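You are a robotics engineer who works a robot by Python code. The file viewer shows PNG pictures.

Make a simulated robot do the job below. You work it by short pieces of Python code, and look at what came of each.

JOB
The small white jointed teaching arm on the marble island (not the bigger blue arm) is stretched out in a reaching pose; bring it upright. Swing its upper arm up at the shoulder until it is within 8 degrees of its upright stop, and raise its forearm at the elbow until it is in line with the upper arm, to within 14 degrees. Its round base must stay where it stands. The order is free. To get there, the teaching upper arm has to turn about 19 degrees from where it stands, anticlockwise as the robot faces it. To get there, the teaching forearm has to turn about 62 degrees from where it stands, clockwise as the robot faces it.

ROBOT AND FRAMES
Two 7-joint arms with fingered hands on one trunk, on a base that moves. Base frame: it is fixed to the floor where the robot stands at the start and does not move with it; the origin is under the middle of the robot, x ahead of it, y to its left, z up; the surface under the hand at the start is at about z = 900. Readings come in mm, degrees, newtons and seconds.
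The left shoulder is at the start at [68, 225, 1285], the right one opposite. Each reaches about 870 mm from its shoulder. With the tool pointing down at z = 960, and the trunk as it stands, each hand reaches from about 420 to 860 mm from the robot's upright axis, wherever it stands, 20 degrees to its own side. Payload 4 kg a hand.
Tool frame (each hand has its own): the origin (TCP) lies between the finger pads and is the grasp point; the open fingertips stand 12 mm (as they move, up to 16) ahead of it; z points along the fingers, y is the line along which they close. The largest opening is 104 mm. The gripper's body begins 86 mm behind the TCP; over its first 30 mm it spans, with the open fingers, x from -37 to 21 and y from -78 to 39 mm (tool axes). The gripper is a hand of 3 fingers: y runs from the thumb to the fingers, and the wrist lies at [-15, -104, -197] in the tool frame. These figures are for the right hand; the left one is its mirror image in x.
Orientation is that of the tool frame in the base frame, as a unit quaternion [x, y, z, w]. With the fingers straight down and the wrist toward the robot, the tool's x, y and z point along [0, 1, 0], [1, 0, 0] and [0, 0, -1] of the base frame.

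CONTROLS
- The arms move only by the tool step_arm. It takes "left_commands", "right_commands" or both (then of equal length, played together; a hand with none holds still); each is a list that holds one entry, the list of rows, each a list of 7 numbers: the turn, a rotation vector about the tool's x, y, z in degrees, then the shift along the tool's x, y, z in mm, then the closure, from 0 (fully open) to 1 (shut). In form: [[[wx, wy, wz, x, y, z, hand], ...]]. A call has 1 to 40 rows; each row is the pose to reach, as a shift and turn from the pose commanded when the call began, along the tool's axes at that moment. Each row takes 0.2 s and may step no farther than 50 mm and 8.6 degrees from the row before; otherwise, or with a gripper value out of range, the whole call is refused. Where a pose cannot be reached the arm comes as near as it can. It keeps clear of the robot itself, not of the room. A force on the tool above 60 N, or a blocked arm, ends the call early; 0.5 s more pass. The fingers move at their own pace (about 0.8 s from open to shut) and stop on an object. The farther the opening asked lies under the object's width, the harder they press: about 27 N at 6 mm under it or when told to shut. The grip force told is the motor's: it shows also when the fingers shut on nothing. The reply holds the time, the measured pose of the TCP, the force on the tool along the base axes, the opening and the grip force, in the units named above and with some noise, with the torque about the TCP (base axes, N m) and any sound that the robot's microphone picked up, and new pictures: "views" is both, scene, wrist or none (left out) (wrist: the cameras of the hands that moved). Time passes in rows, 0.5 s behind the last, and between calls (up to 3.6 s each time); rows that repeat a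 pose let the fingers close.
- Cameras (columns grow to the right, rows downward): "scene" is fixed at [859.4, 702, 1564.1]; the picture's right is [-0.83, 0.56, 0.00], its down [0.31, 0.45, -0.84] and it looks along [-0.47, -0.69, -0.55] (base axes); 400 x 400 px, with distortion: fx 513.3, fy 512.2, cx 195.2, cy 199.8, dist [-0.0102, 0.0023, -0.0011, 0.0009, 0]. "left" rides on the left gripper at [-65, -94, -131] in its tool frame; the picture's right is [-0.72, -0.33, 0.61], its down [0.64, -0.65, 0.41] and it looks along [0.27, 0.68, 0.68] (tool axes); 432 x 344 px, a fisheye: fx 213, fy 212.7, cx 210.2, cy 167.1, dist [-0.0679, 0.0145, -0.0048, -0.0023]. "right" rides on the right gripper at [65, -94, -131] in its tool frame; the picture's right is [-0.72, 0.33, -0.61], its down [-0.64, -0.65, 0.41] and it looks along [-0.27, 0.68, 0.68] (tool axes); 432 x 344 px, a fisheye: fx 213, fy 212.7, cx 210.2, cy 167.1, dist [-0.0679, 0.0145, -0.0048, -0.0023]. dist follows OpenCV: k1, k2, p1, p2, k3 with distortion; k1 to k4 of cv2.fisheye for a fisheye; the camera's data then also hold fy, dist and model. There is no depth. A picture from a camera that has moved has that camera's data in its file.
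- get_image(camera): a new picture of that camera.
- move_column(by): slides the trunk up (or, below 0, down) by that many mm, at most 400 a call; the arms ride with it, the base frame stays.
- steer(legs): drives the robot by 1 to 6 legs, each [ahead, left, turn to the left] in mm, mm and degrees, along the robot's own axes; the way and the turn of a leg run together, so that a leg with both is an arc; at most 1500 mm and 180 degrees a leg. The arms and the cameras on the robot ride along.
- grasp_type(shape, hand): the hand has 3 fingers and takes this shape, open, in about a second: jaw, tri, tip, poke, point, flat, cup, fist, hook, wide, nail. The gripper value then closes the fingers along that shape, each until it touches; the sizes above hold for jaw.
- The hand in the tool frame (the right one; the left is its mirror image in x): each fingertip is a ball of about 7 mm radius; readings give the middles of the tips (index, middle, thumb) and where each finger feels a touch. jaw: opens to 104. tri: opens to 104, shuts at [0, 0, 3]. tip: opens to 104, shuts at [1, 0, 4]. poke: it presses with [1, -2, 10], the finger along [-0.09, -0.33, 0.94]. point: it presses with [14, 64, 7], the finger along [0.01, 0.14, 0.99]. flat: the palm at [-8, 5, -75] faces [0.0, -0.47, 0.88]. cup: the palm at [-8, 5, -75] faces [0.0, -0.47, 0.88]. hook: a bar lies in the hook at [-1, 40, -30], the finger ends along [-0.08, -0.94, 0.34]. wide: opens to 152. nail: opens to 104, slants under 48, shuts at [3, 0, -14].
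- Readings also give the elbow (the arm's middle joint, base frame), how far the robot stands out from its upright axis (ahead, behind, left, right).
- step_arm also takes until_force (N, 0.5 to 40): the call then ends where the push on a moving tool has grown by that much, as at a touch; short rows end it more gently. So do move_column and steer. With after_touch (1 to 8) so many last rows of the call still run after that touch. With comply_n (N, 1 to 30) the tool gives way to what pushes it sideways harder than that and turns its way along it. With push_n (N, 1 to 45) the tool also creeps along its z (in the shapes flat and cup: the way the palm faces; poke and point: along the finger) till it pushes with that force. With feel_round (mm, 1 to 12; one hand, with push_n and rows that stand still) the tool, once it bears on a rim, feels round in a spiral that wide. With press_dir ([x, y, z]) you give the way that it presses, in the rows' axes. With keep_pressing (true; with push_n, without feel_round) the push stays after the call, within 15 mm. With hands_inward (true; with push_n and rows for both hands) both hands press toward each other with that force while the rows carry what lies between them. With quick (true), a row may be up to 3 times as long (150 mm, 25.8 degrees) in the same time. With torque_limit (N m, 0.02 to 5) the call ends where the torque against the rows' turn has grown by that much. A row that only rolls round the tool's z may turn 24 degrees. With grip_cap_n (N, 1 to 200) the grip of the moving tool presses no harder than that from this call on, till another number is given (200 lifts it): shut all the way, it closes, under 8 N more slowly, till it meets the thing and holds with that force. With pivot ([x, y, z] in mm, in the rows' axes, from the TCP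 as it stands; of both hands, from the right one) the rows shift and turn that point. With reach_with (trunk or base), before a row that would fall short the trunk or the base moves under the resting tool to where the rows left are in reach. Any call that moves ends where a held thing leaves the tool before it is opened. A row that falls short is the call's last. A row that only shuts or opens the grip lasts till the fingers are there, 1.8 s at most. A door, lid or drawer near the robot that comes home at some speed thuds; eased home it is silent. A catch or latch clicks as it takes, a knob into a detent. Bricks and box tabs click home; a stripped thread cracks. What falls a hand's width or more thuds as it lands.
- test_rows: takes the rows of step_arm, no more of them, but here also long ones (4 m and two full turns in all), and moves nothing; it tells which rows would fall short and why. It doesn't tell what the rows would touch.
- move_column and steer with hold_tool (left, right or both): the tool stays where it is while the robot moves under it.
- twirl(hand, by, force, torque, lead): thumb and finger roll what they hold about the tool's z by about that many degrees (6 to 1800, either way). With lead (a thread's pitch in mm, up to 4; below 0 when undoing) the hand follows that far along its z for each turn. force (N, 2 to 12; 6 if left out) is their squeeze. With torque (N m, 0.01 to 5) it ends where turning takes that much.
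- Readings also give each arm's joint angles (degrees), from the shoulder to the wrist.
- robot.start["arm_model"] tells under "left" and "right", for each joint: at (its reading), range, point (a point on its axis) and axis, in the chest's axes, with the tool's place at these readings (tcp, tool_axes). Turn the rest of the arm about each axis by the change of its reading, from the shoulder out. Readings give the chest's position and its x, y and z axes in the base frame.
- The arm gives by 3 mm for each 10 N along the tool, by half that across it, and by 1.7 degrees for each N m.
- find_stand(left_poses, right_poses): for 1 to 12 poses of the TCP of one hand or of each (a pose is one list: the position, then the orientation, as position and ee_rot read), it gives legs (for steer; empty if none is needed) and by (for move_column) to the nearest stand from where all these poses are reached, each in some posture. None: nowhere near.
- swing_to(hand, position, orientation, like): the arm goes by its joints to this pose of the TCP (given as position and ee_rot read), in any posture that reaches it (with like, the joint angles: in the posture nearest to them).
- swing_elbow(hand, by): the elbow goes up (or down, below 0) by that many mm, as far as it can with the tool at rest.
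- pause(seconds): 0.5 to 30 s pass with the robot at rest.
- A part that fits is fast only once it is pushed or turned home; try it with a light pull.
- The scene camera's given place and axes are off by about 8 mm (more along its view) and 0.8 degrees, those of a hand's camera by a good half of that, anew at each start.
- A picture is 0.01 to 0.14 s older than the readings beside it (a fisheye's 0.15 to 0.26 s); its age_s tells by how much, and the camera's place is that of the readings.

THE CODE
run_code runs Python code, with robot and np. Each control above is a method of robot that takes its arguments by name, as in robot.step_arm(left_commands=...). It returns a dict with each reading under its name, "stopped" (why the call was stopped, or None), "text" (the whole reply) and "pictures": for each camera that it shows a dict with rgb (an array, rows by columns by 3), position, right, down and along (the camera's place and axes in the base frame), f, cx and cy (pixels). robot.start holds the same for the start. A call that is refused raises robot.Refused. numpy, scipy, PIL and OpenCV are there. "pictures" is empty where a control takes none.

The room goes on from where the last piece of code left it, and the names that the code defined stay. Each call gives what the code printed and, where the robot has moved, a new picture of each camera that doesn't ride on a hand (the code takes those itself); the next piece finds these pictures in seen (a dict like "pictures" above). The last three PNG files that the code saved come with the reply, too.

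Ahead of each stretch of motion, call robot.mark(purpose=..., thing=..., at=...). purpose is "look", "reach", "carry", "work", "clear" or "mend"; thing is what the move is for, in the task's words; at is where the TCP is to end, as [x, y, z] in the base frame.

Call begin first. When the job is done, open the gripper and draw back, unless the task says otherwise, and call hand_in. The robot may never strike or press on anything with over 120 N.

Request:
begin()

```text
The code runs in /workdir/runs/start0.
clock: 0.0
left_position: [404.1, 370.9, 1219.1]
left_ee_rot: [0.707, 0.707, 0.0, 0.0]
left_wrist_force: [-0.7, -0.4, 0.2]
left_ft_torque: [-0.01, 0.03, 0.02]
left_gripper_width: 103.6
left_grip_force: 0.0
left_shape: jaw
left_fingertips: [[-5.9, 58.3, 2.6], [10.9, 59.7, 3.5], [-0.4, -59.4, 1.8]]
left_joint angles: [-5.1, 79.5, 39.1, 133.2, 82.8, -92.4, 35.0]
left_elbow: [80.9, 545.9, 1242.2]
right_position: [560.7, -18.2, 1244.2]
right_ee_rot: [0.707, 0.708, -0.001, 0.001]
right_wrist_force: [-0.7, -0.2, 0.3]
right_ft_torque: [0.0, -0.02, 0.03]
right_gripper_width: 103.5
right_grip_force: 0.1
right_shape: jaw
right_fingertips: [[6.0, 58.0, 2.7], [-11.0, 58.8, 4.1], [0.0, -58.9, 2.4]]
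right_joint angles: [88.5, 44.5, -55.4, 106.9, -115.1, 98.3, -105.0]
right_elbow: [384.6, -335.9, 1350.5]
trunk travel left (down, up): [-700.0, 240.0]
robot x, y, heading: [1.2, 1.3, 0.1]
stands out: [637.0, 340.0, 617.0, 400.0]
chest position: [1.8, 2.9, 1283.7]
chest axes: [[1.0, 0.0, -0.0021], [0.0, 1.0, -0.0014], [0.0021, 0.0014, 1.0]]
at 0 s; pictures: scene
```

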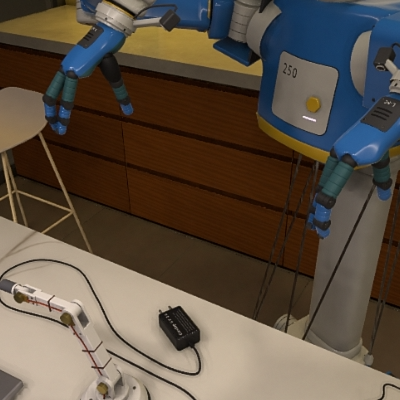

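```python
from PIL import Image
import cv2, json
print(robot.start.keys())
print(robot.start['arm_model'])
P={}
for c in ['scene','left','right']:
    r=robot.get_image(camera=c)
    p=r['pictures'][c]; P[c]=p
    print(c,{k:v for k,v in p.items() if k!='rgb'})
    im=Image.fromarray(p['rgb']); im=im.resize((im.width*3,im.height*3),Image.LANCZOS); im.save(f'{c}0.png')
```

```text
dict_keys(['stopped', 'text', 'clock', 'left_position', 'left_ee_rot', 'left_wrist_force', 'left_ft_torque', 'left_gripper_width', 'left_grip_force', 'left_shape', 'left_fingertips', 'left_joint angles', 'left_elbow', 'right_position', 'right_ee_rot', 'right_wrist_force', 'right_ft_torque', 'right_gripper_width', 'right_grip_force', 'right_shape', 'right_fingertips', 'right_joint angles', 'right_elbow', 'trunk travel left (down, up)', 'robot x, y, heading', 'stands out', 'chest position', 'chest axes', 'pictures', 'arm_model'])
{'left': {'at': [-5.14, 79.5, 39.13, 133.25, 82.82, -92.37, 35.04], 'range': [[-66.0, 170.0], [-23.0, 147.0], [-147.0, 147.0], [2.0, 144.0], [-164.0, 164.0], [-115.0, 115.0], [-172.0, 172.0]], 'point': [[67.2, 153.1, 1.2], [65.4, 223.1, 1.4], [61.4, 317.5, -15.8], [76.9, 541.7, -39.3], [157.0, 507.1, 22.1], [293.3, 382.0, 136.6], [326.6, 382.1, 92.8]], 'axis': [[0.0006, -0.9549, -0.2969], [0.9962, 0.0266, -0.0833], [0.0412, -0.983, 0.1791], [0.5688, -0.1243, -0.8131], [-0.6266, 0.5749, -0.5262], [-0.4575, -0.8179, -0.3488], [-0.6045, -0.0016, 0.7966]], 'slides': [False, False, False, False, False, False, False], 'tcp': [398.4, 367.3, -60.4], 'tool_axes': [[0.0001, 1.0, 0.0021], [1.0, -0.0001, 0.0033], [0.0033, 0.0021, -1.0]]}, 'right': {'at': [88.54, 44.54, -55.37, 106.88, -115.12, 98.33, -105.04], 'range': [[-66.0, 170.0], [-23.0, 147.0], [-147.0, 147.0], [2.0, 144.0],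 [-164.0, 164.0], [-115.0, 115.0], [-172.0, 172.0]], 'point': [[67.2, -156.9, 0.8], [87.9, -220.9, 20.0], [173.1, -263.7, 31.1], [383.7, -337.7, 66.5], [424.6, -245.2, 100.5], [450.0, -37.3, 159.8], [483.3, -37.3, 116.0]], 'axis': [[-0.0006, -0.9558, 0.2941], [-0.0234, -0.294, -0.9555], [0.8877, -0.4457, 0.1154], [-0.2421, -0.2386, 0.9405], [0.117, 0.9551, 0.2724], [-0.7693, 0.2606, -0.5833], [0.6045, 0.0014, -0.7966]], 'slides': [False, False, False, False, False, False, False], 'tcp': [555.1, -21.9, -37.1], 'tool_axes': [[0.0, 1.0, 0.0018], [1.0, 0.0, 0.0034], [0.0034, 0.0018, -1.0]]}}
scene {'position': array([ 859.4,  702. , 1564.1]), 'right': array([-0.8278,  0.5611,  0.    ]), 'down': array([ 0.3076,  0.4539, -0.8363]), 'along': array([-0.4692, -0.6922, -0.5483]), 'f': 513.3, 'cx': 195.2, 'cy': 199.8, 'fy': 512.2, 'dist': array([-0.0102,  0.0023, -0.0011,  0.0009,  0.    ]), 'model': 'radial', 'age_s': 0.034}
left {'position': array([ 309.2,  306. , 1352.2]), 'right': array([-0.3255, -0.7202, -0.6127]), 'down': array([-0.6534,  0.6397, -0.4047]), 'along': array([ 0.6835,  0.2687, -0.6788]), 'f': 213.0, 'cx': 210.2, 'cy': 167.1, 'fy': 212.7, 'dist': array([-0.0679,  0.0145, -0.0048, -0.0023]), 'model': 'fisheye', 'age_s': 0.232}
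right {'position': array([ 466.6,   47.4, 1374.4]), 'right': array([ 0.3277, -0.7177,  0.6145]), 'down': array([-0.652 , -0.6425, -0.4027]), 'along': array([ 0.6838, -0.2687, -0.6784]), 'f': 213.0, 'cx': 210.2, 'cy': 167.1, 'fy': 212.7, 'dist': array([-0.0679,  0.0145, -0.0048, -0.0023]), 'model': 'fisheye', 'age_s': 0.151}
at 0 s; pictures: scene0.png, left0.png, right0.png
```

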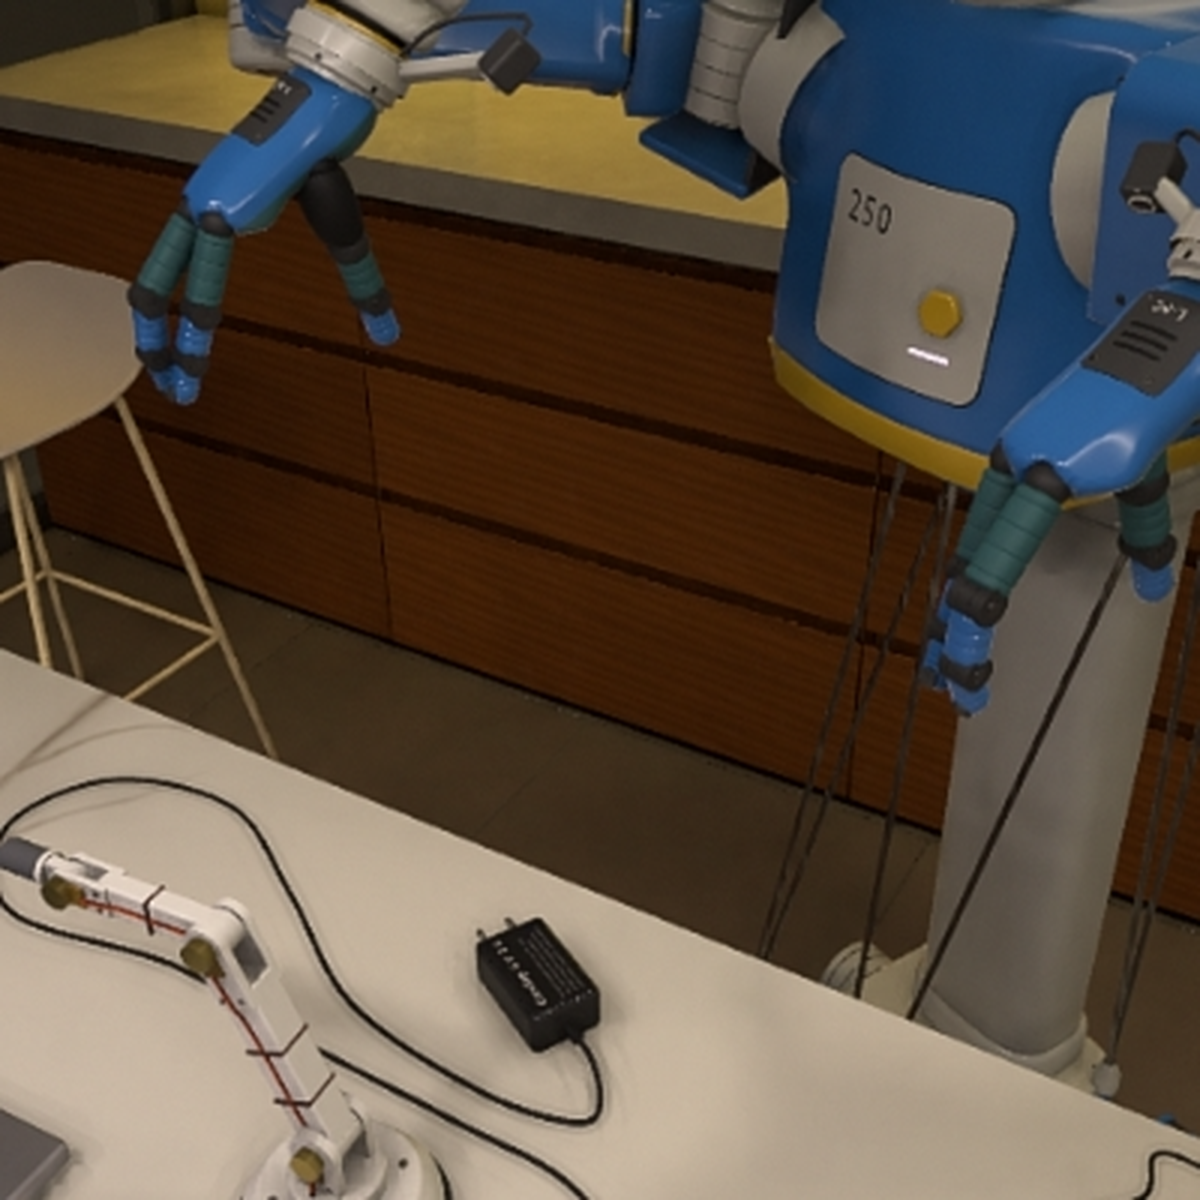

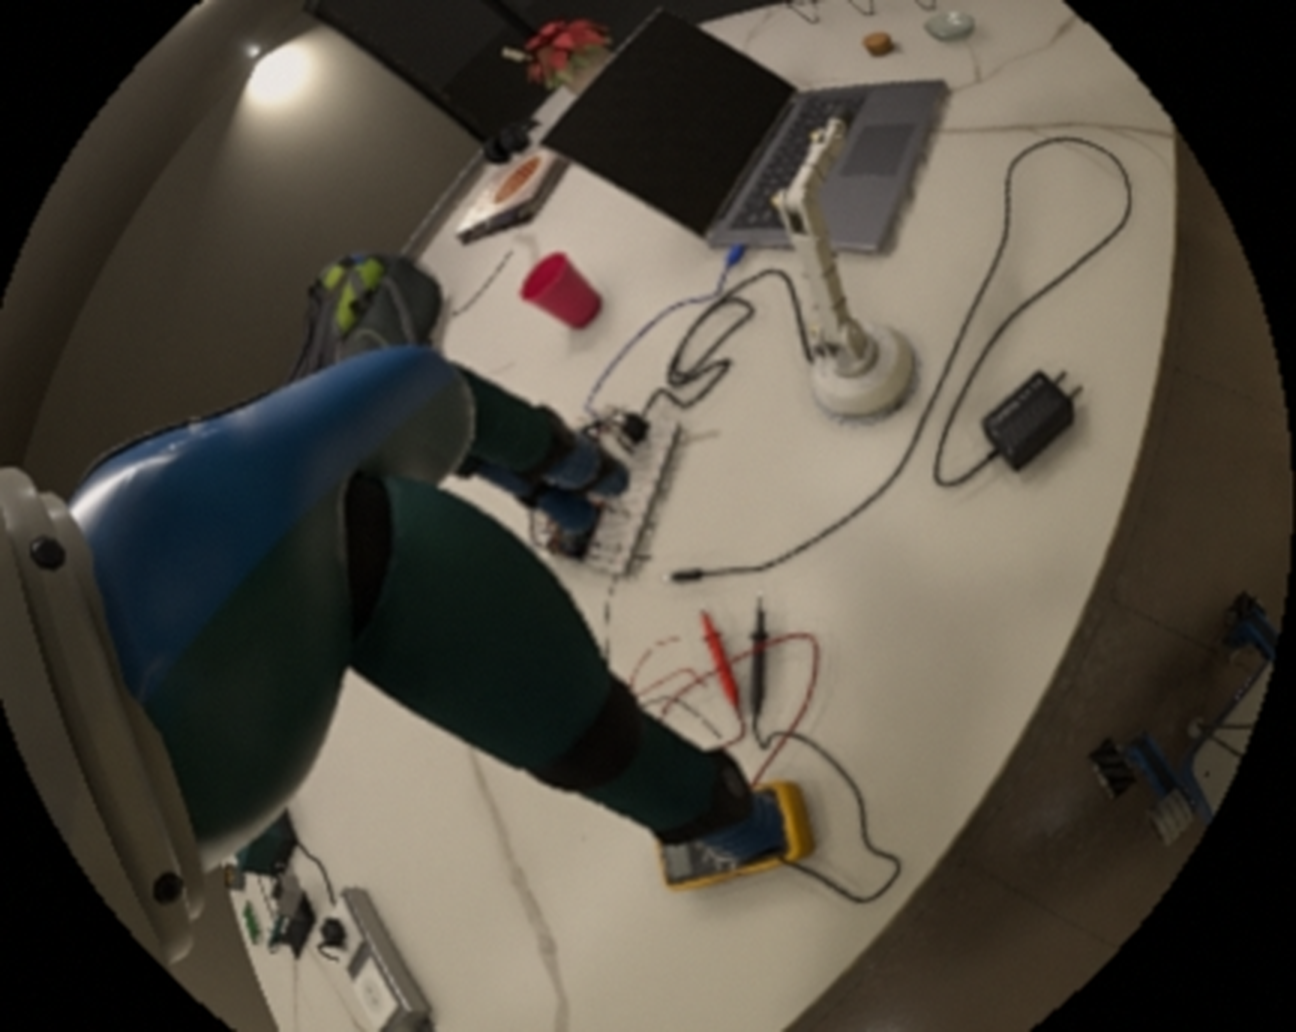

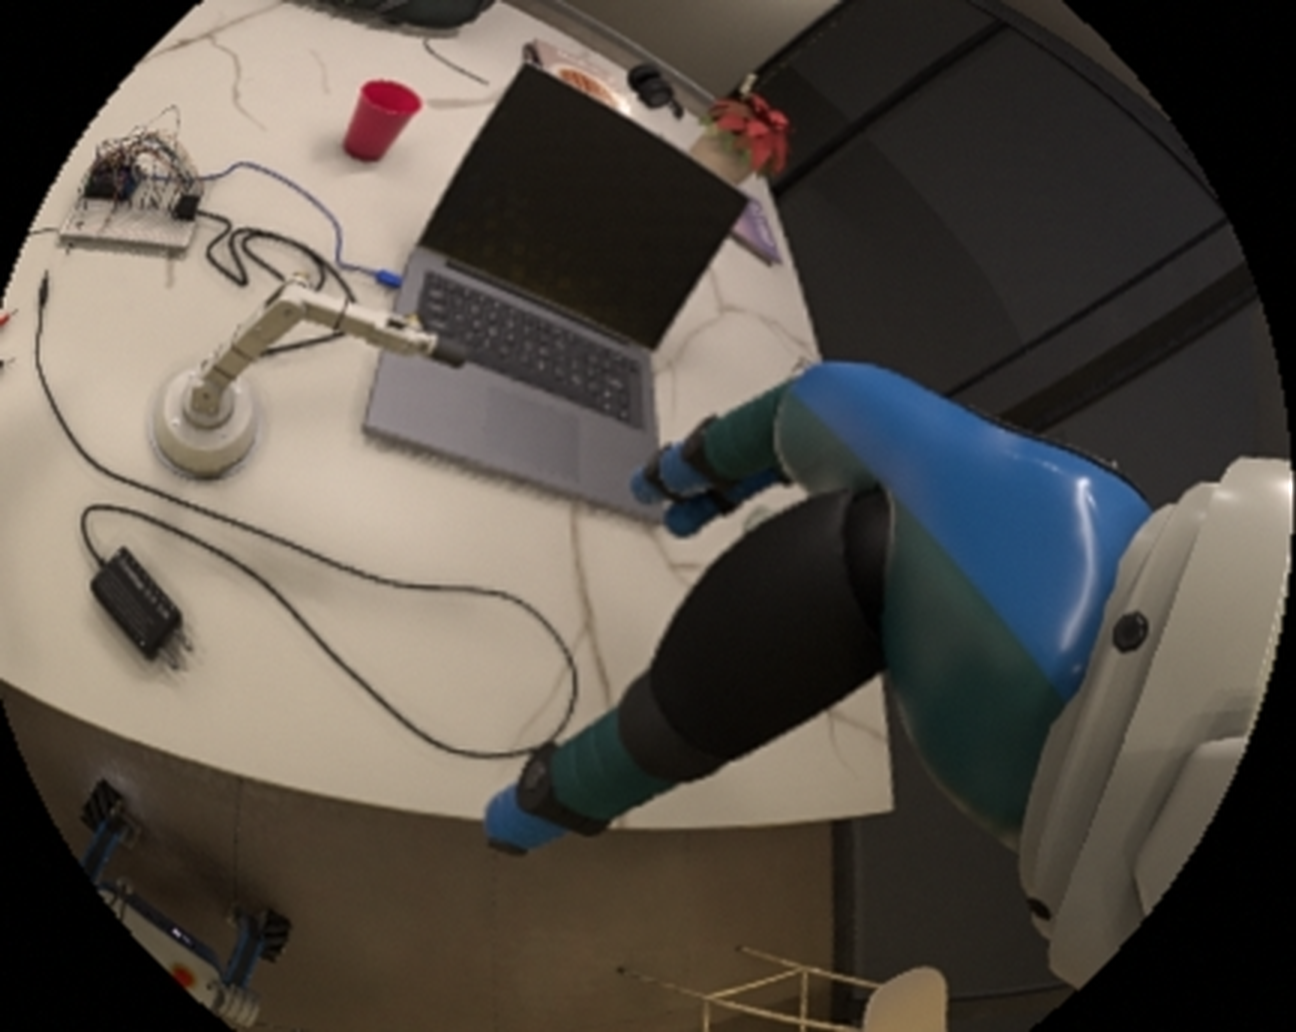

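```python
from scipy.spatial.transform import Rotation as R
from scipy.optimize import least_squares
from PIL import ImageDraw
def avg(c,n=6):
    ims=[];ps=[]
    for i in range(n):
        p=robot.get_image(camera=c)['pictures'][c]; ims.append(p['rgb'].astype(float)); ps.append(p)
    q=dict(ps[-1]); q['rgb']=np.clip(np.mean(ims,0),0,255).astype(np.uint8)
    for k in ['position','right','down','along']: q[k]=np.mean([p[k] for p in ps],0)
    return q
def Rm(p):
    M=np.array([p['right'],p['down'],p['along']]); u,s,vt=np.linalg.svd(M); return u@vt
def Km(p): return np.array([[p['f'],0,p['cx']],[0,p.get('fy',p['f']),p['cy']],[0,0,1.]])
def proj(p,X):
    X=np.atleast_2d(np.array(X,float)); Y=(X-p['position'])@Rm(p).T
    if p['model']=='fisheye':
        r=np.hypot(Y[:,0],Y[:,1]); th=np.arctan2(r,Y[:,2]); k=p['dist']
        td=th*(1+k[0]*th**2+k[1]*th**4+k[2]*th**6+k[3]*th**8)
        return np.c_[p['f']*td*Y[:,0]/r+p['cx'],p['fy']*td*Y[:,1]/r+p['cy']]
    return cv2.projectPoints(Y,np.zeros(3),np.zeros(3),Km(p),np.array(p['dist']))[0].reshape(-1,2)
def ray(p,uv):
    x=(uv[0]-p['cx'])/p['f']; y=(uv[1]-p['cy'])/p['fy']
    if p['model']=='fisheye':
        td=np.hypot(x,y); k=p['dist']; th=td
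        for i in range(30):
            f=th*(1+k[0]*th**2+k[1]*th**4+k[2]*th**6+k[3]*th**8)-td
            df=1+3*k[0]*th**2+5*k[1]*th**4+7*k[2]*th**6+9*k[3]*th**8
            th-=f/df
        d=np.array([np.sin(th)*x/td,np.sin(th)*y/td,np.cos(th)])
    else:
        u=cv2.undistortPoints(np.array([[uv]],float),Km(p),np.array(p['dist'])).ravel(); d=np.array([u[0],u[1],1]); d/=np.linalg.norm(d)
    return Rm(p).T@d
def tri(obs):
    A=np.zeros((3,3));b=np.zeros(3)
    for p,uv in obs:
        d=ray(p,uv); M=np.eye(3)-np.outer(d,d); A+=M; b+=M@p['position']
    X=np.linalg.solve(A,b)
    return X,[np.round(proj(p,X)[0]-uv,1) for p,uv in obs]
def onplane(p,uv,n,c):
    d=ray(p,uv); n=np.array(n,float); t=(c-n@p['position'])/(n@d); return p['position']+t*d
def crop(p,box,s,name,pts=None,grid=10,gain=1.0):
    x0,y0,x1,y1=box
    a=np.clip(p['rgb'].astype(float)*gain,0,255).astype(np.uint8)
    im=Image.fromarray(a).crop(box).resize(((x1-x0)*s,(y1-y0)*s),Image.BICUBIC)
    d=ImageDraw.Draw(im)
    if grid:
        for x in range((x0//grid+1)*grid,x1,grid):
            X=(x-x0+.5)*s; d.line([(X,0),(X,8)],fill=(0,255,255)); d.text((X-8,10),str(x),fill=(0,255,255))
            for y in range((y0//grid+1)*grid,y1,grid):
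                Y=(y-y0+.5)*s; d.ellipse([X-1,Y-1,X+1,Y+1],fill=(0,160,255))
        for y in range((y0//grid+1)*grid,y1,grid):
            Y=(y-y0+.5)*s; d.line([(0,Y),(8,Y)],fill=(0,255,255)); d.text((10,Y-5),str(y),fill=(0,255,255))
    if pts is not None:
        for u,v in pts:
            X=(u-x0+.5)*s;Y=(v-y0+.5)*s; d.ellipse([X-2.5,Y-2.5,X+2.5,Y+2.5],fill=(255,0,255))
    im.save(name)
A0={c:avg(c) for c in ['scene','left','right']}
crop(A0['scene'],(0,265,160,400),8,'s.png')
crop(A0['left'],(235,30,330,150),9,'l.png')
crop(A0['right'],(40,80,170,170),9,'r.png')
```

```text
at 0 s; pictures: s.png, l.png, r.png
```

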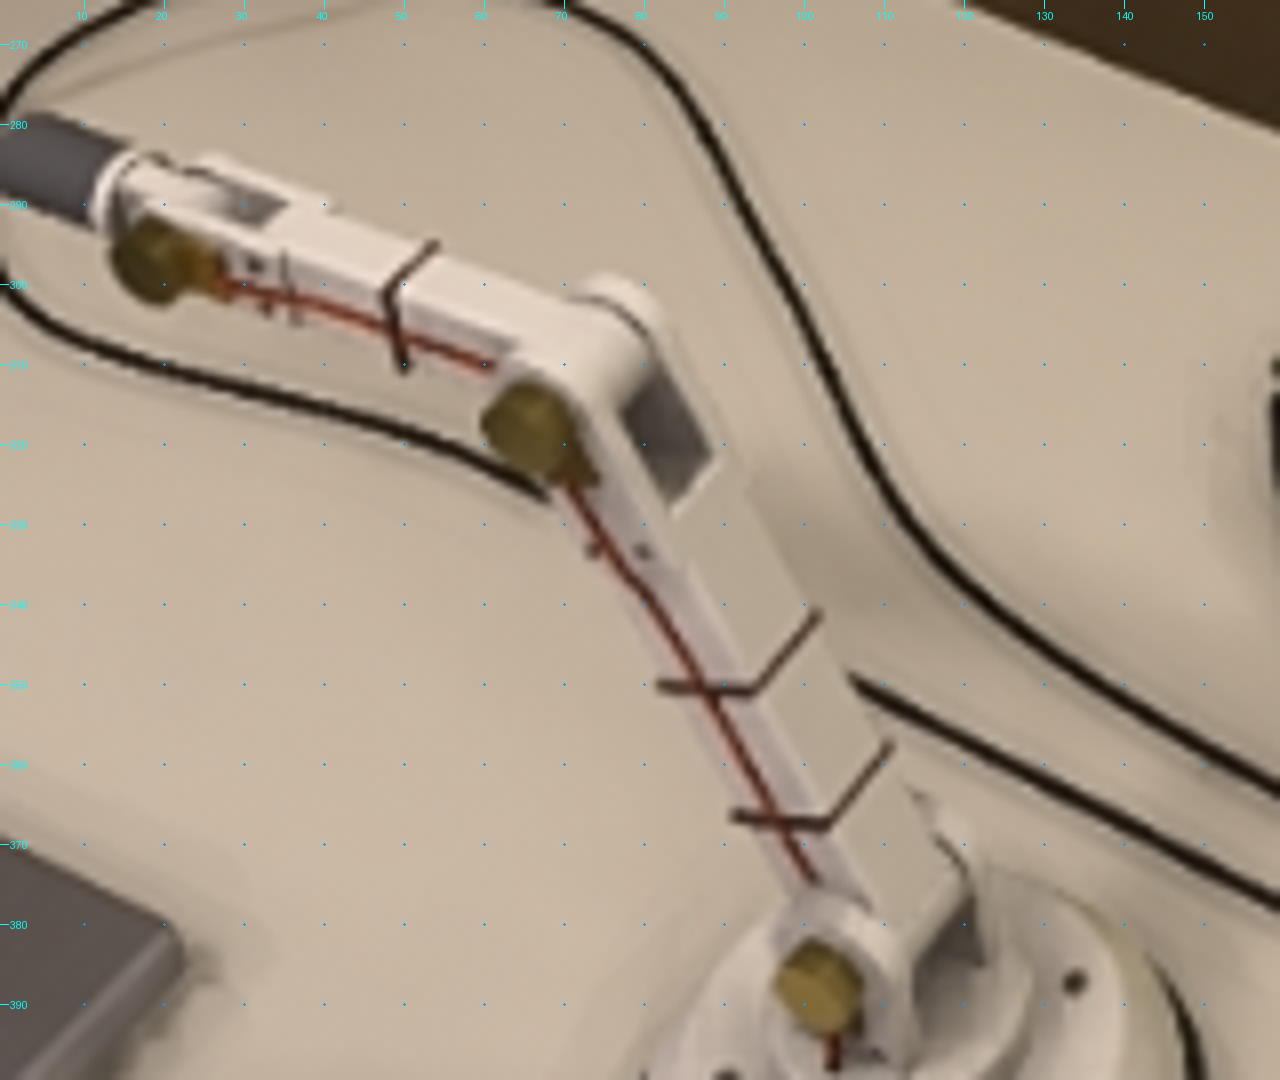

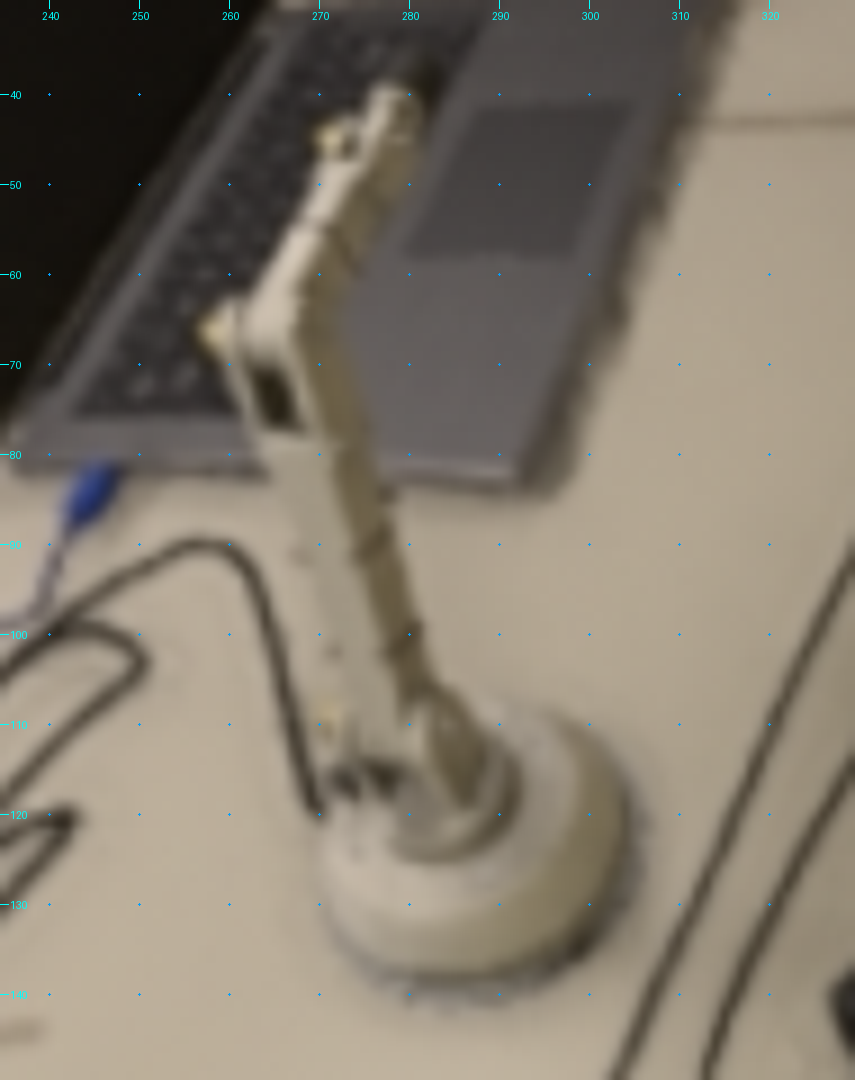

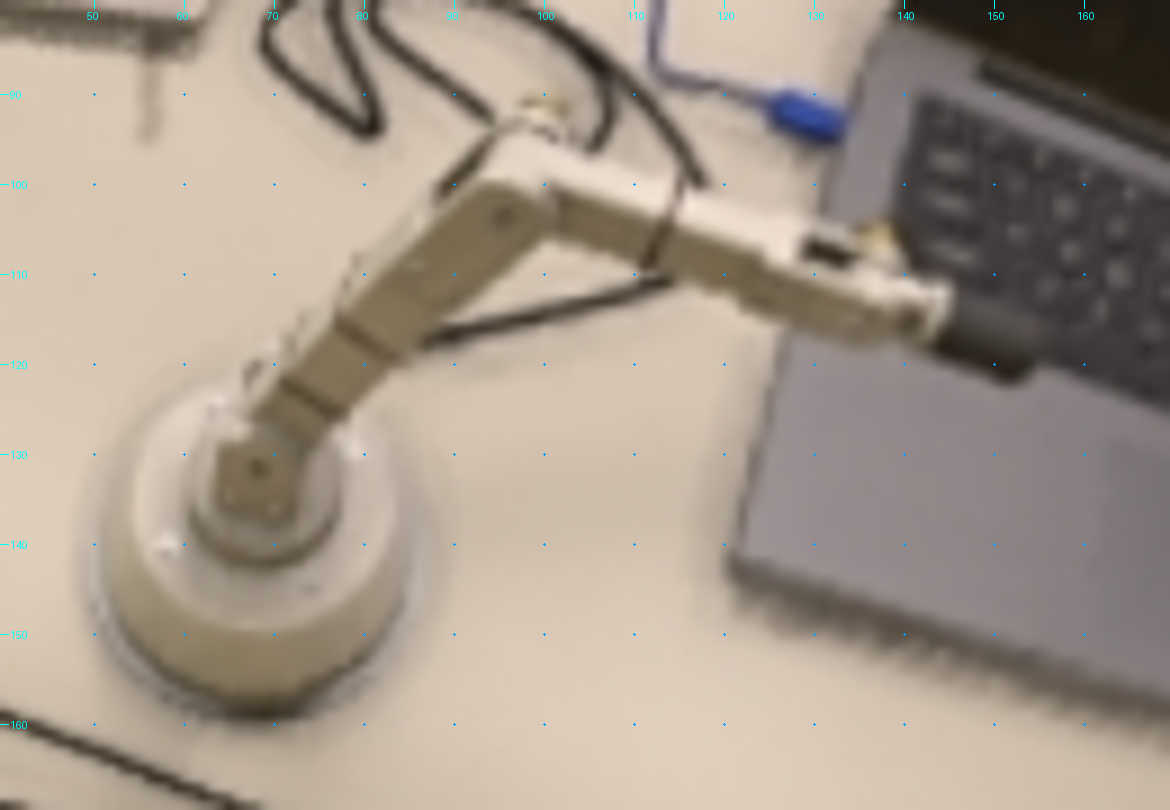

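```python
S,L,Rr=A0['scene'],A0['left'],A0['right']
ks=tri([(S,(101.8,387.7)),(L,(271,109))])
ke=tri([(S,(65.3,318)),(L,(258,66.2)),(Rr,(100,91.3))])
kw=tri([(S,(18.7,297.3)),(L,(271,45)),(Rr,(137,106))])
print(ks,ke,kw,sep='\n')
# zip ties / corners
print('tie fore near-top',tri([(S,(54,295)),(L,(271,55.5)),(Rr,(114,104))]))
print('tie1',tri([(S,(101.7,341)),(L,(274,91)),(Rr,(77,115))]))
print('tie2',tri([(S,(110.7,357.5)),(L,(277.5,102)),(Rr,(71,122))]))
print('adapter',tri([(S,(179.5,306.5)),(L,(358,136)),(Rr,(51,219))]))
print('laptop corner',tri([(S,(22,381.5)),(L,(293,82)),(Rr,(121,141.5))]))
print('base top c',tri([(L,(285,117)),(Rr,(69,134.5))]))
for z in [900]:
    for uv in [(68,159),(50,143),(85.5,143)]: print(onplane(Rr,uv,(0,0,1),z))
    for uv in [(285,139),(305,124),(270.5,126)]: print(onplane(L,uv,(0,0,1),z))
```

```text
(array([715.22767339, 241.43111634, 952.02608182]), [array([-5.1, -5.2]), array([-0.7,  3.7])])
(array([ 731.93126817,  200.80335517, 1068.28529515]), [array([-2.7, -6.8]), array([-0.6,  4.8]), array([ 1.8, -0.2])])
(array([ 770.09366087,  124.43320339, 1067.27577496]), [array([-2.8, -7.5]), array([-0.4,  4.8]), array([ 1.5, -0.1])])
tie fore near-top (array([ 728.63490078,  156.47056722, 1071.76702901]), [array([-1.7, -5.9]), array([-0.8,  4.2]), array([1.8, 0.2])])
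tie1 (array([ 692.07118298,  214.21592365, 1010.68572409]), [array([-2.7, -6.3]), array([-0.9,  5. ]), array([ 2. , -0.3])])
tie2 (array([686.33331499, 223.74360531, 981.13315046]), [array([-3. , -6.1]), array([-0.9,  4.9]), array([ 1.8, -0.4])])
adapter (array([510.000683  , 126.45773748, 901.13290844]), [array([-3. , -4.1]), array([-2. ,  3.9]), array([0.8, 1. ])])
laptop corner (array([796.45062417, 117.47671986, 896.42674935]), [array([-3. , -7.3]), array([-1.5,  4.5]), array([1.6, 0.5])])
base top c (array([676.89534875, 221.24674827, 942.35991201]), [array([0.2, 0.1]), array([ 0. , -0.2])])
[647.77051565 190.63111831 900.        ]
[641.5471455  257.47263308 900.        ]
[713.64718366 187.83127355 900.        ]
[656.87125991 258.52722723 900.        ]
[649.32156732 188.87613583 900.        ]
[726.82556093 262.3146954  900.        ]
at 0 s; pictures: none, as the robot has not moved
```

```python
st=robot.start
def T(r,h): return R.from_quat(r[h+'_ee_rot']).as_matrix(), np.array(r[h+'_position'],float)
def tips(r,h):
    Rt,p=T(r,h); return np.array(r[h+'_fingertips'])@Rt.T+p
tl,tr=tips(st,'left'),tips(st,'right')
print(tl,tr)
print(proj(S,tl),proj(S,tr),proj(L,tl),proj(Rr,tr))
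crop(S,(30,70,150,145),9,'s.png',pts=proj(S,tr),gain=1.6)
crop(S,(295,165,400,250),9,'s2.png',pts=proj(S,tl),gain=1.6)
crop(L,(160,130,290,310),5,'l.png',pts=proj(L,tl),gain=2)
crop(Rr,(140,130,270,310),5,'r.png',pts=proj(Rr,tr),gain=1.6)
a=Image.open('l.png');b=Image.open('r.png');c=Image.new('RGB',(a.width*2,a.height));c.paste(a,(0,0));c.paste(b,(a.width,0));c.save('lr.png')
import os; os.remove('l.png'); os.remove('r.png')
```

```text
[[ 462.4  365.  1216.5]
 [ 463.8  381.8 1215.6]
 [ 344.7  370.5 1217.3]] [[ 618.69146691  -12.12568386 1241.48293383]
 [ 619.51549712  -29.12842581 1240.13099424]
 [ 501.80006363  -18.29003511 1241.80012726]]
[[312.58998146 212.86669503]
 [321.98582677 220.65614163]
 [381.52316108 185.18785443]] [[ 63.52942278 115.97945578]
 [ 58.9648465  113.18763072]
 [129.4196016   98.10665449]] [[200.9919971  159.66668862]
 [189.62797539 169.768782  ]
 [245.34737948 270.54544522]] [[221.2081335  159.63078176]
 [232.28718975 170.56631666]
 [177.34692051 271.6178748 ]]
at 0 s; pictures: s.png, s2.png, lr.png
```

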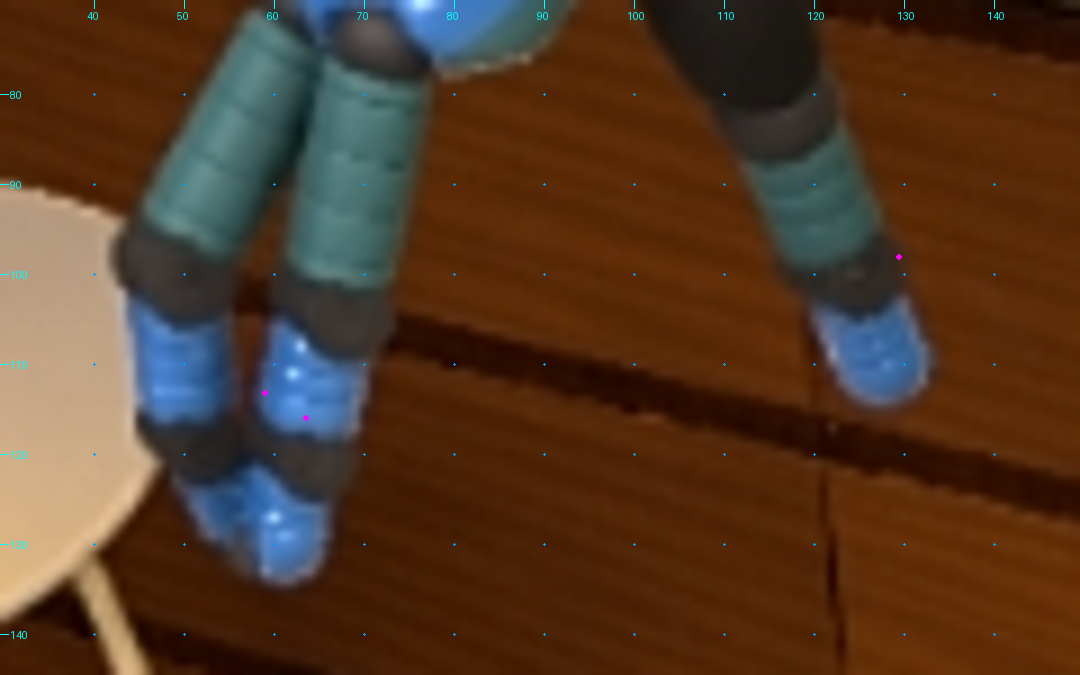

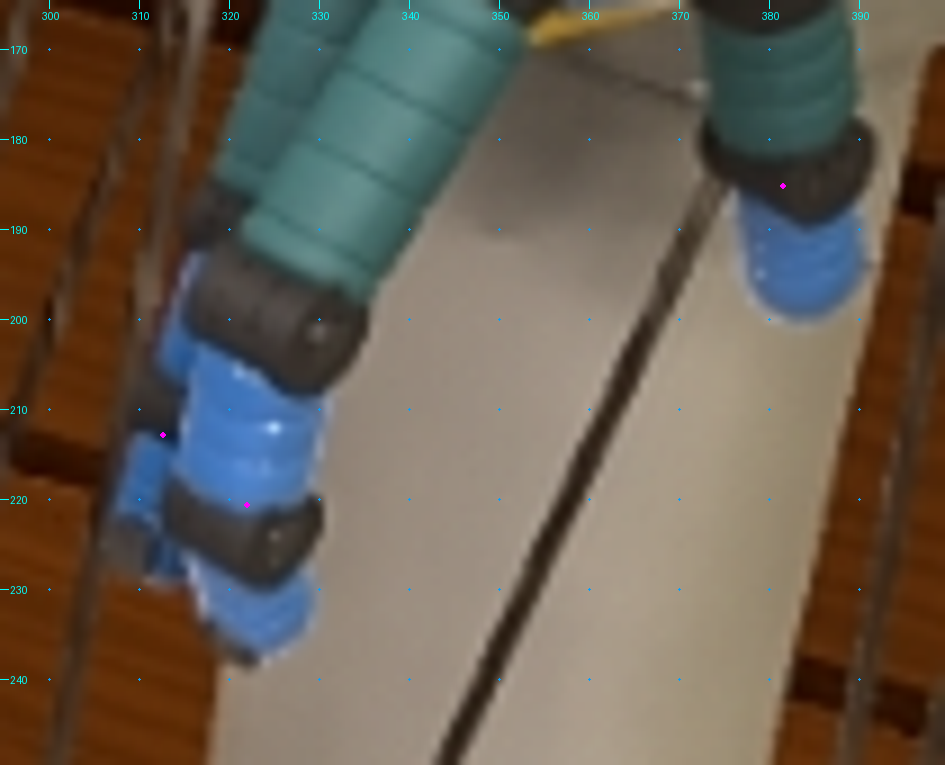

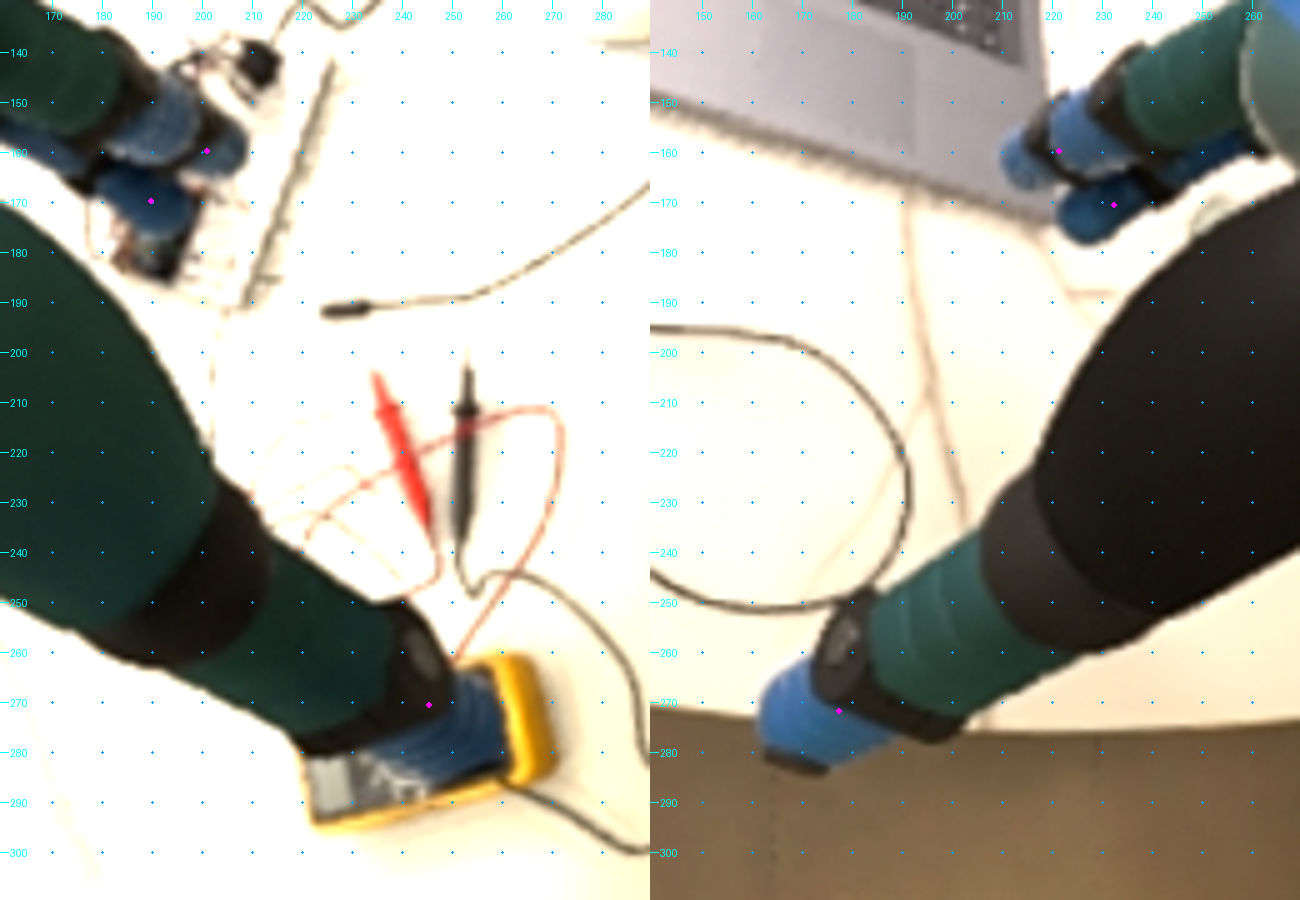

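```python
def adj(p,x):
    q=dict(p); M=Rm(p); M2=R.from_rotvec(np.radians(x[:3])).as_matrix()@M
    q['right'],q['down'],q['along']=M2; q['position']=p['position']+M.T@x[3:6]; return q
feats={
 'ks':{'scene':(101.8,387.7),'left':(271,109)},
 'ke':{'scene':(65.3,318),'left':(258,66.2),'right':(100,91.3)},
 'kw':{'scene':(18.7,297.3),'left':(271,45),'right':(137,106)},
 'tf':{'scene':(54,295),'left':(271,55.5),'right':(114,104)},
 't1':{'scene':(101.7,341),'left':(274,91),'right':(77,115)},
 't2':{'scene':(110.7,357.5),'left':(277.5,102),'right':(71,122)},
 'lap':{'scene':(22,381.5),'left':(293,82),'right':(121,141.5)},
 'se':{'left':(271,66),'right':(95.5,103.5)},
 'ss':{'left':(285.5,112),'right':(68.3,131.5)},
}
known=[('scene',tr[0],(60.8,129.3)),('scene',tr[1],(55.5,126.5)),('scene',tr[2],(127.7,109.5)),
('scene',tl[0],(312,223)),('scene',tl[1],(322.5,231)),('scene',tl[2],(383.5,193.5)),
('left',tl[0],(203.5,159)),('left',tl[1],(193,170.5)),('left',tl[2],(250,275)),
('right',tr[0],(215.5,161.5)),('right',tr[1],(227,172.5)),('right',tr[2],(171,274.5))]
crop(S,(140,290,215,385),9,'s.png',gain=1.5)
crop(L,(300,105,375,170),10,'l.png',gain=1.5)
crop(Rr,(20,160,85,230),10,'r.png',gain=1.5)
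```

```text
at 0 s; pictures: s.png, l.png, r.png
```

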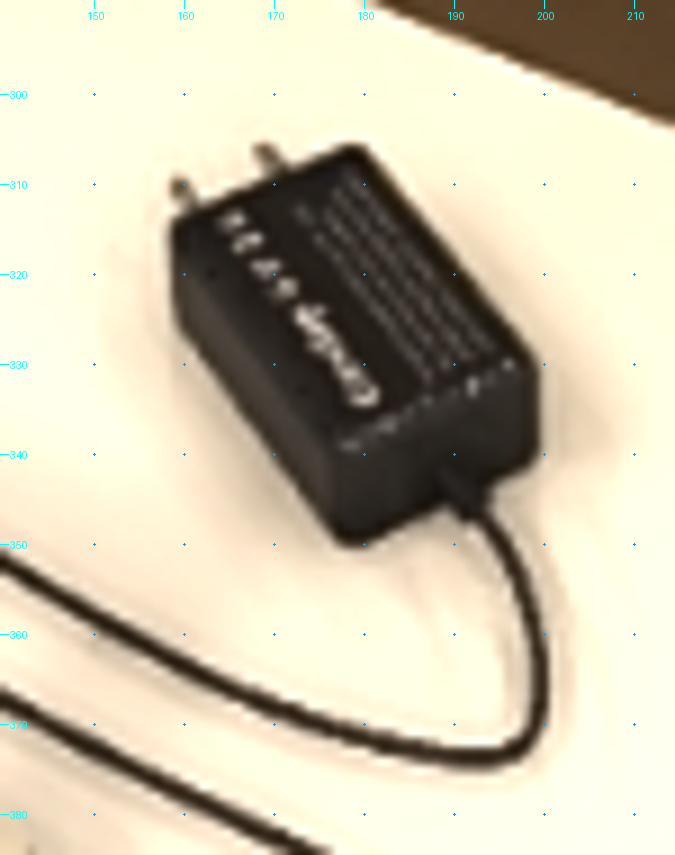

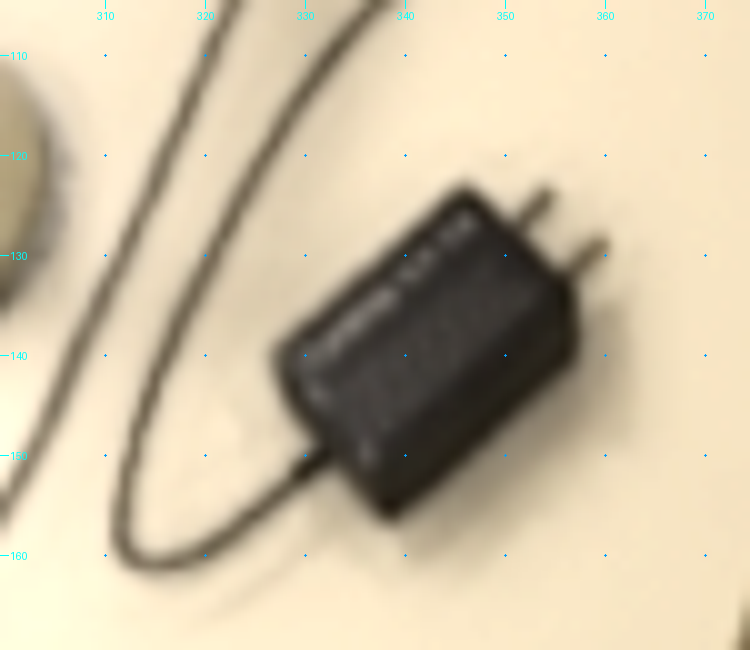

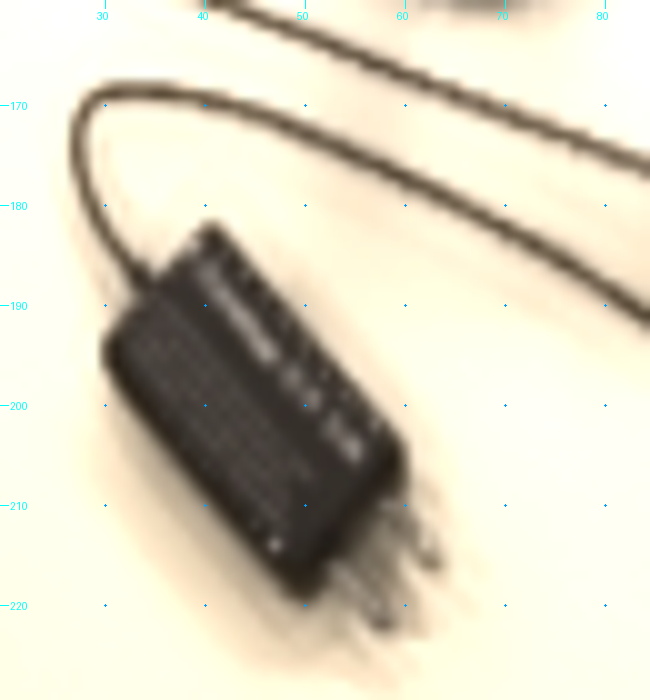

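```python
feats['pin1']={'scene':(159.3,310),'left':(354.3,123.7),'right':(62.7,216)}
feats['pin2']={'scene':(168.8,306.3),'left':(359.8,128.8),'right':(57.8,222)}
feats['txt']={'scene':(165.3,314),'left':(346,126.5),'right':(54.7,204.5)}
feats['txt2']={'scene':(180,333.5),'left':(331.5,139.5),'right':(40.3,186.5)}
feats['scrL']={'scene':(133.7,387.3),'right':(58,140)}
del feats['scrL']
cams=['scene','left','right']; names=list(feats)
X0=np.concatenate([tri([(A0[c],uv) for c,uv in feats[n].items()])[0] for n in names])
def res(x):
    C={c:adj(A0[c],x[6*i:6*i+6]) for i,c in enumerate(cams)}
    r=[]
    r+=list(x[0:3]/0.55)+list(x[3:6]/np.array([5,5,9]))
    for i in (1,2): r+=list(x[6*i:6*i+3]/0.35)+list(x[6*i+3:6*i+6]/3)
    for j,n in enumerate(names):
        for c,uv in feats[n].items(): r+=list((proj(C[c],x[18+3*j:21+3*j])[0]-uv)/0.7)
    for c,X,uv in known: r+=list((proj(C[c],X)[0]-uv)/(1.3 if c=='scene' else 2.5))
    return np.array(r)
sol=least_squares(res,np.r_[np.zeros(18),X0],loss='soft_l1')
np.set_printoptions(precision=2,suppress=True,linewidth=150)
corr={c:sol.x[6*i:6*i+6] for i,c in enumerate(cams)}
print(corr)
C={c:adj(A0[c],corr[c]) for c in cams}
F={n:sol.x[18+3*j:21+3*j] for j,n in enumerate(names)}
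for n in names: print(n,F[n],[proj(C[c],F[n])[0]-uv for c,uv in feats[n].items()])
for c,X,uv in known: print(c,proj(C[c],X)[0]-uv)
def ang(a,b):
    d=b-a; return np.linalg.norm(d),np.degrees(np.arctan2(np.hypot(d[0],d[1]),d[2])),np.degrees(np.arctan2(d[1],d[0]))
print(ang(F['ks'],F['ke']),ang(F['ke'],F['kw']),ang(F['ks'],F['kw']),ang(F['ss'],F['se']),ang(F['se'],F['ke']),ang(F['ss'],F['ks']))
```

```text
{'scene': array([-0.98,  0.1 , -0.99,  2.04, -3.9 ,  6.46]), 'left': array([ 0.26,  0.24, -0.43, -1.49, -0.52,  4.64]), 'right': array([-0.09, -0.04,  0.05,  4.28, -1.89, -0.84])}
ks [706.84 240.78 968.28] [array([0.09, 0.08]), array([ 0.05, -0.24])]
ke [ 725.47  198.74 1078.78] [array([-0.19, -0.1 ]), array([0.31, 0.26]), array([-0.17, -0.24])]
kw [ 762.64  123.75 1078.3 ] [array([-0.21, -0.14]), array([0.31, 0.24]), array([-0.23, -0.18])]
tf [ 722.18  154.72 1083.41] [array([0.28, 0.32]), array([ 0.06, -0.96]), array([ 0.14, -0.03])]
t1 [ 686.42  211.96 1022.67] [array([-0.08, -0.09]), array([0.38, 0.4 ]), array([ 0.08, -0.37])]
t2 [680.7  221.25 994.  ] [array([-0.13, -0.08]), array([0.5 , 0.37]), array([-0.01, -0.45])]
lap [788.69 117.12 912.72] [array([ 0.14, -0.02]), array([-0.69,  0.16]), array([0.39, 0.29])]
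se [ 696.94  181.07 1077.57] [array([-0.46, -0.15]), array([-0.08,  0.37])]
ss [676.   220.76 958.2 ] [array([-0.65, -0.16]), array([-0.09,  0.54])]
pin1 [537.35 108.64 914.19] [array([ 0.02, -0.01]), array([0.22, 0.06]), array([ 0.08, -0.2 ])]
pin2 [518.27 109.66 913.31] [array([-0.03, -0.03]), array([-0.13,  0.04]), array([-0.02,  0.09])]
txt [541.03 135.81 928.51] [array([-0.05,  0.01]), array([0.14, 0.01]), array([-0.05, -0.09])]
txt2 [544.75 187.16 928.21] [array([-0.2, -0.1]), array([-0.38,  0.16]), array([-0.15,  0.28])]
scene [ 0.22 -0.13]
scene [ 0.93 -0.08]
scene [-0.61  0.48]
scene [1.43 0.07]
scene [ 0.6  -0.14]
scene [-0.99  0.13]
left [-0.37  0.12]
left [-1.45 -0.98]
left [-0.01 -2.21]
right [1.2  0.38]
right [0.87 0.24]
right [ 0.45 -1.33]
(np.float64(119.68557661940717), np.float64(22.590429231326034), np.float64(-66.09589689723724)) (np.float64(83.69548201692115), np.float64(90.32770232101254), np.float64(-63.63494261022197)) (np.float64(170.03689522661975), np.float64(49.6797571499975), np.float64(-64.50745314059819)) (np.float64(127.5270785062735), np.float64(20.603891768244093), np.float64(-62.18085738464654)) (np.float64(33.585888713384605), np.float64(87.92120167332901), np.float64(31.776397015874522)) (np.float64(38.12997616703309), np.float64(74.66248361614083), np.float64(32.980009829498165))
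at 0 s; pictures: none, as the robot has not moved
```

```python
S,L,Rr=C['scene'],C['left'],C['right']
def frame(phi):
    a=np.array([np.cos(np.radians(phi)),np.sin(np.radians(phi)),0]); u=np.array([a[1],-a[0],0]); return a,u
Z=np.array([0,0,1.])
def model(x):
    bx,by,zs,phi,L1,L2,q1,q2,k1,k2,k3,s1,s2=x
    a,u=frame(phi); Sh=np.array([bx,by,zs]); E=Sh+L1*(u*np.sin(np.radians(q1))+Z*np.cos(np.radians(q1)))
    W=E+L2*(u*np.sin(np.radians(q2))+Z*np.cos(np.radians(q2)))
    return dict(ks=Sh+k1*a,ke=E+k2*a,kw=W+k3*a,ss=Sh-s1*a,se=E-s2*a,Sh=Sh,E=E,W=W)
def r2(x):
    m=model(x); r=[]
    for n in ['ks','ke','kw','ss','se']:
        for c,uv in feats[n].items():
            w=0.3 if (c=='left' and n in('ss','se','ks')) else 1
            r+=list(w*(proj(C[c],m[n])[0]-uv))
    r+=[(x[8]-x[9])/4,(x[9]-x[10]-2)/2,(x[11]-x[12]-2)/2,(x[9]-x[12]-8)/2]
    return r
s2_=least_squares(r2,[688,227,962,27,120,84,22,90,22,22,20,14,13]); xm=s2_.x; print(xm,np.round(s2_.fun,1)); M=model(xm)
print(M)
def circ(c,r,z,n=36):
    t=np.linspace(0,2*np.pi,n,endpoint=False); return np.c_[c[0]+r*np.cos(t),c[1]+r*np.sin(t),z+0*t]
pts=np.vstack([circ(xm,48,900),circ(xm,41,936),circ(xm,21,944,18)]+[M[k][None] for k in M])
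crop(S,(60,340,160,400),10,'s.png',pts=proj(S,pts))
crop(L,(255,90,320,150),14,'l.png',pts=proj(L,pts))
crop(Rr,(40,110,100,170),14,'r.png',pts=proj(Rr,pts))
```

```text
[686.81 226.66 963.51  28.32 122.94  83.02  20.72  90.11  21.5   20.6   18.12  14.53  12.6 ] [-0.  -0.   0.6  0.  -0.4 -0.2  0.5  0.2  0.   0.  -0.3 -0.1  0.2  0.2 -0.2 -0.3 -0.2 -0.4 -0.2  0.  -0.3 -0.  -0.6 -0.2  0.2  0.2 -0.  -0. ]
{'ks': array([705.74, 236.86, 963.51]), 'ke': array([ 725.58,  198.14, 1078.49]), 'kw': array([ 762.78,  123.88, 1078.34]), 'ss': array([674.02, 219.77, 963.51]), 'se': array([ 696.35,  182.39, 1078.49]), 'Sh': array([686.81, 226.66, 963.51]), 'E': array([ 707.45,  188.37, 1078.49]), 'W': array([ 746.82,  115.29, 1078.34])}
at 0 s; pictures: s.png, l.png, r.png
```

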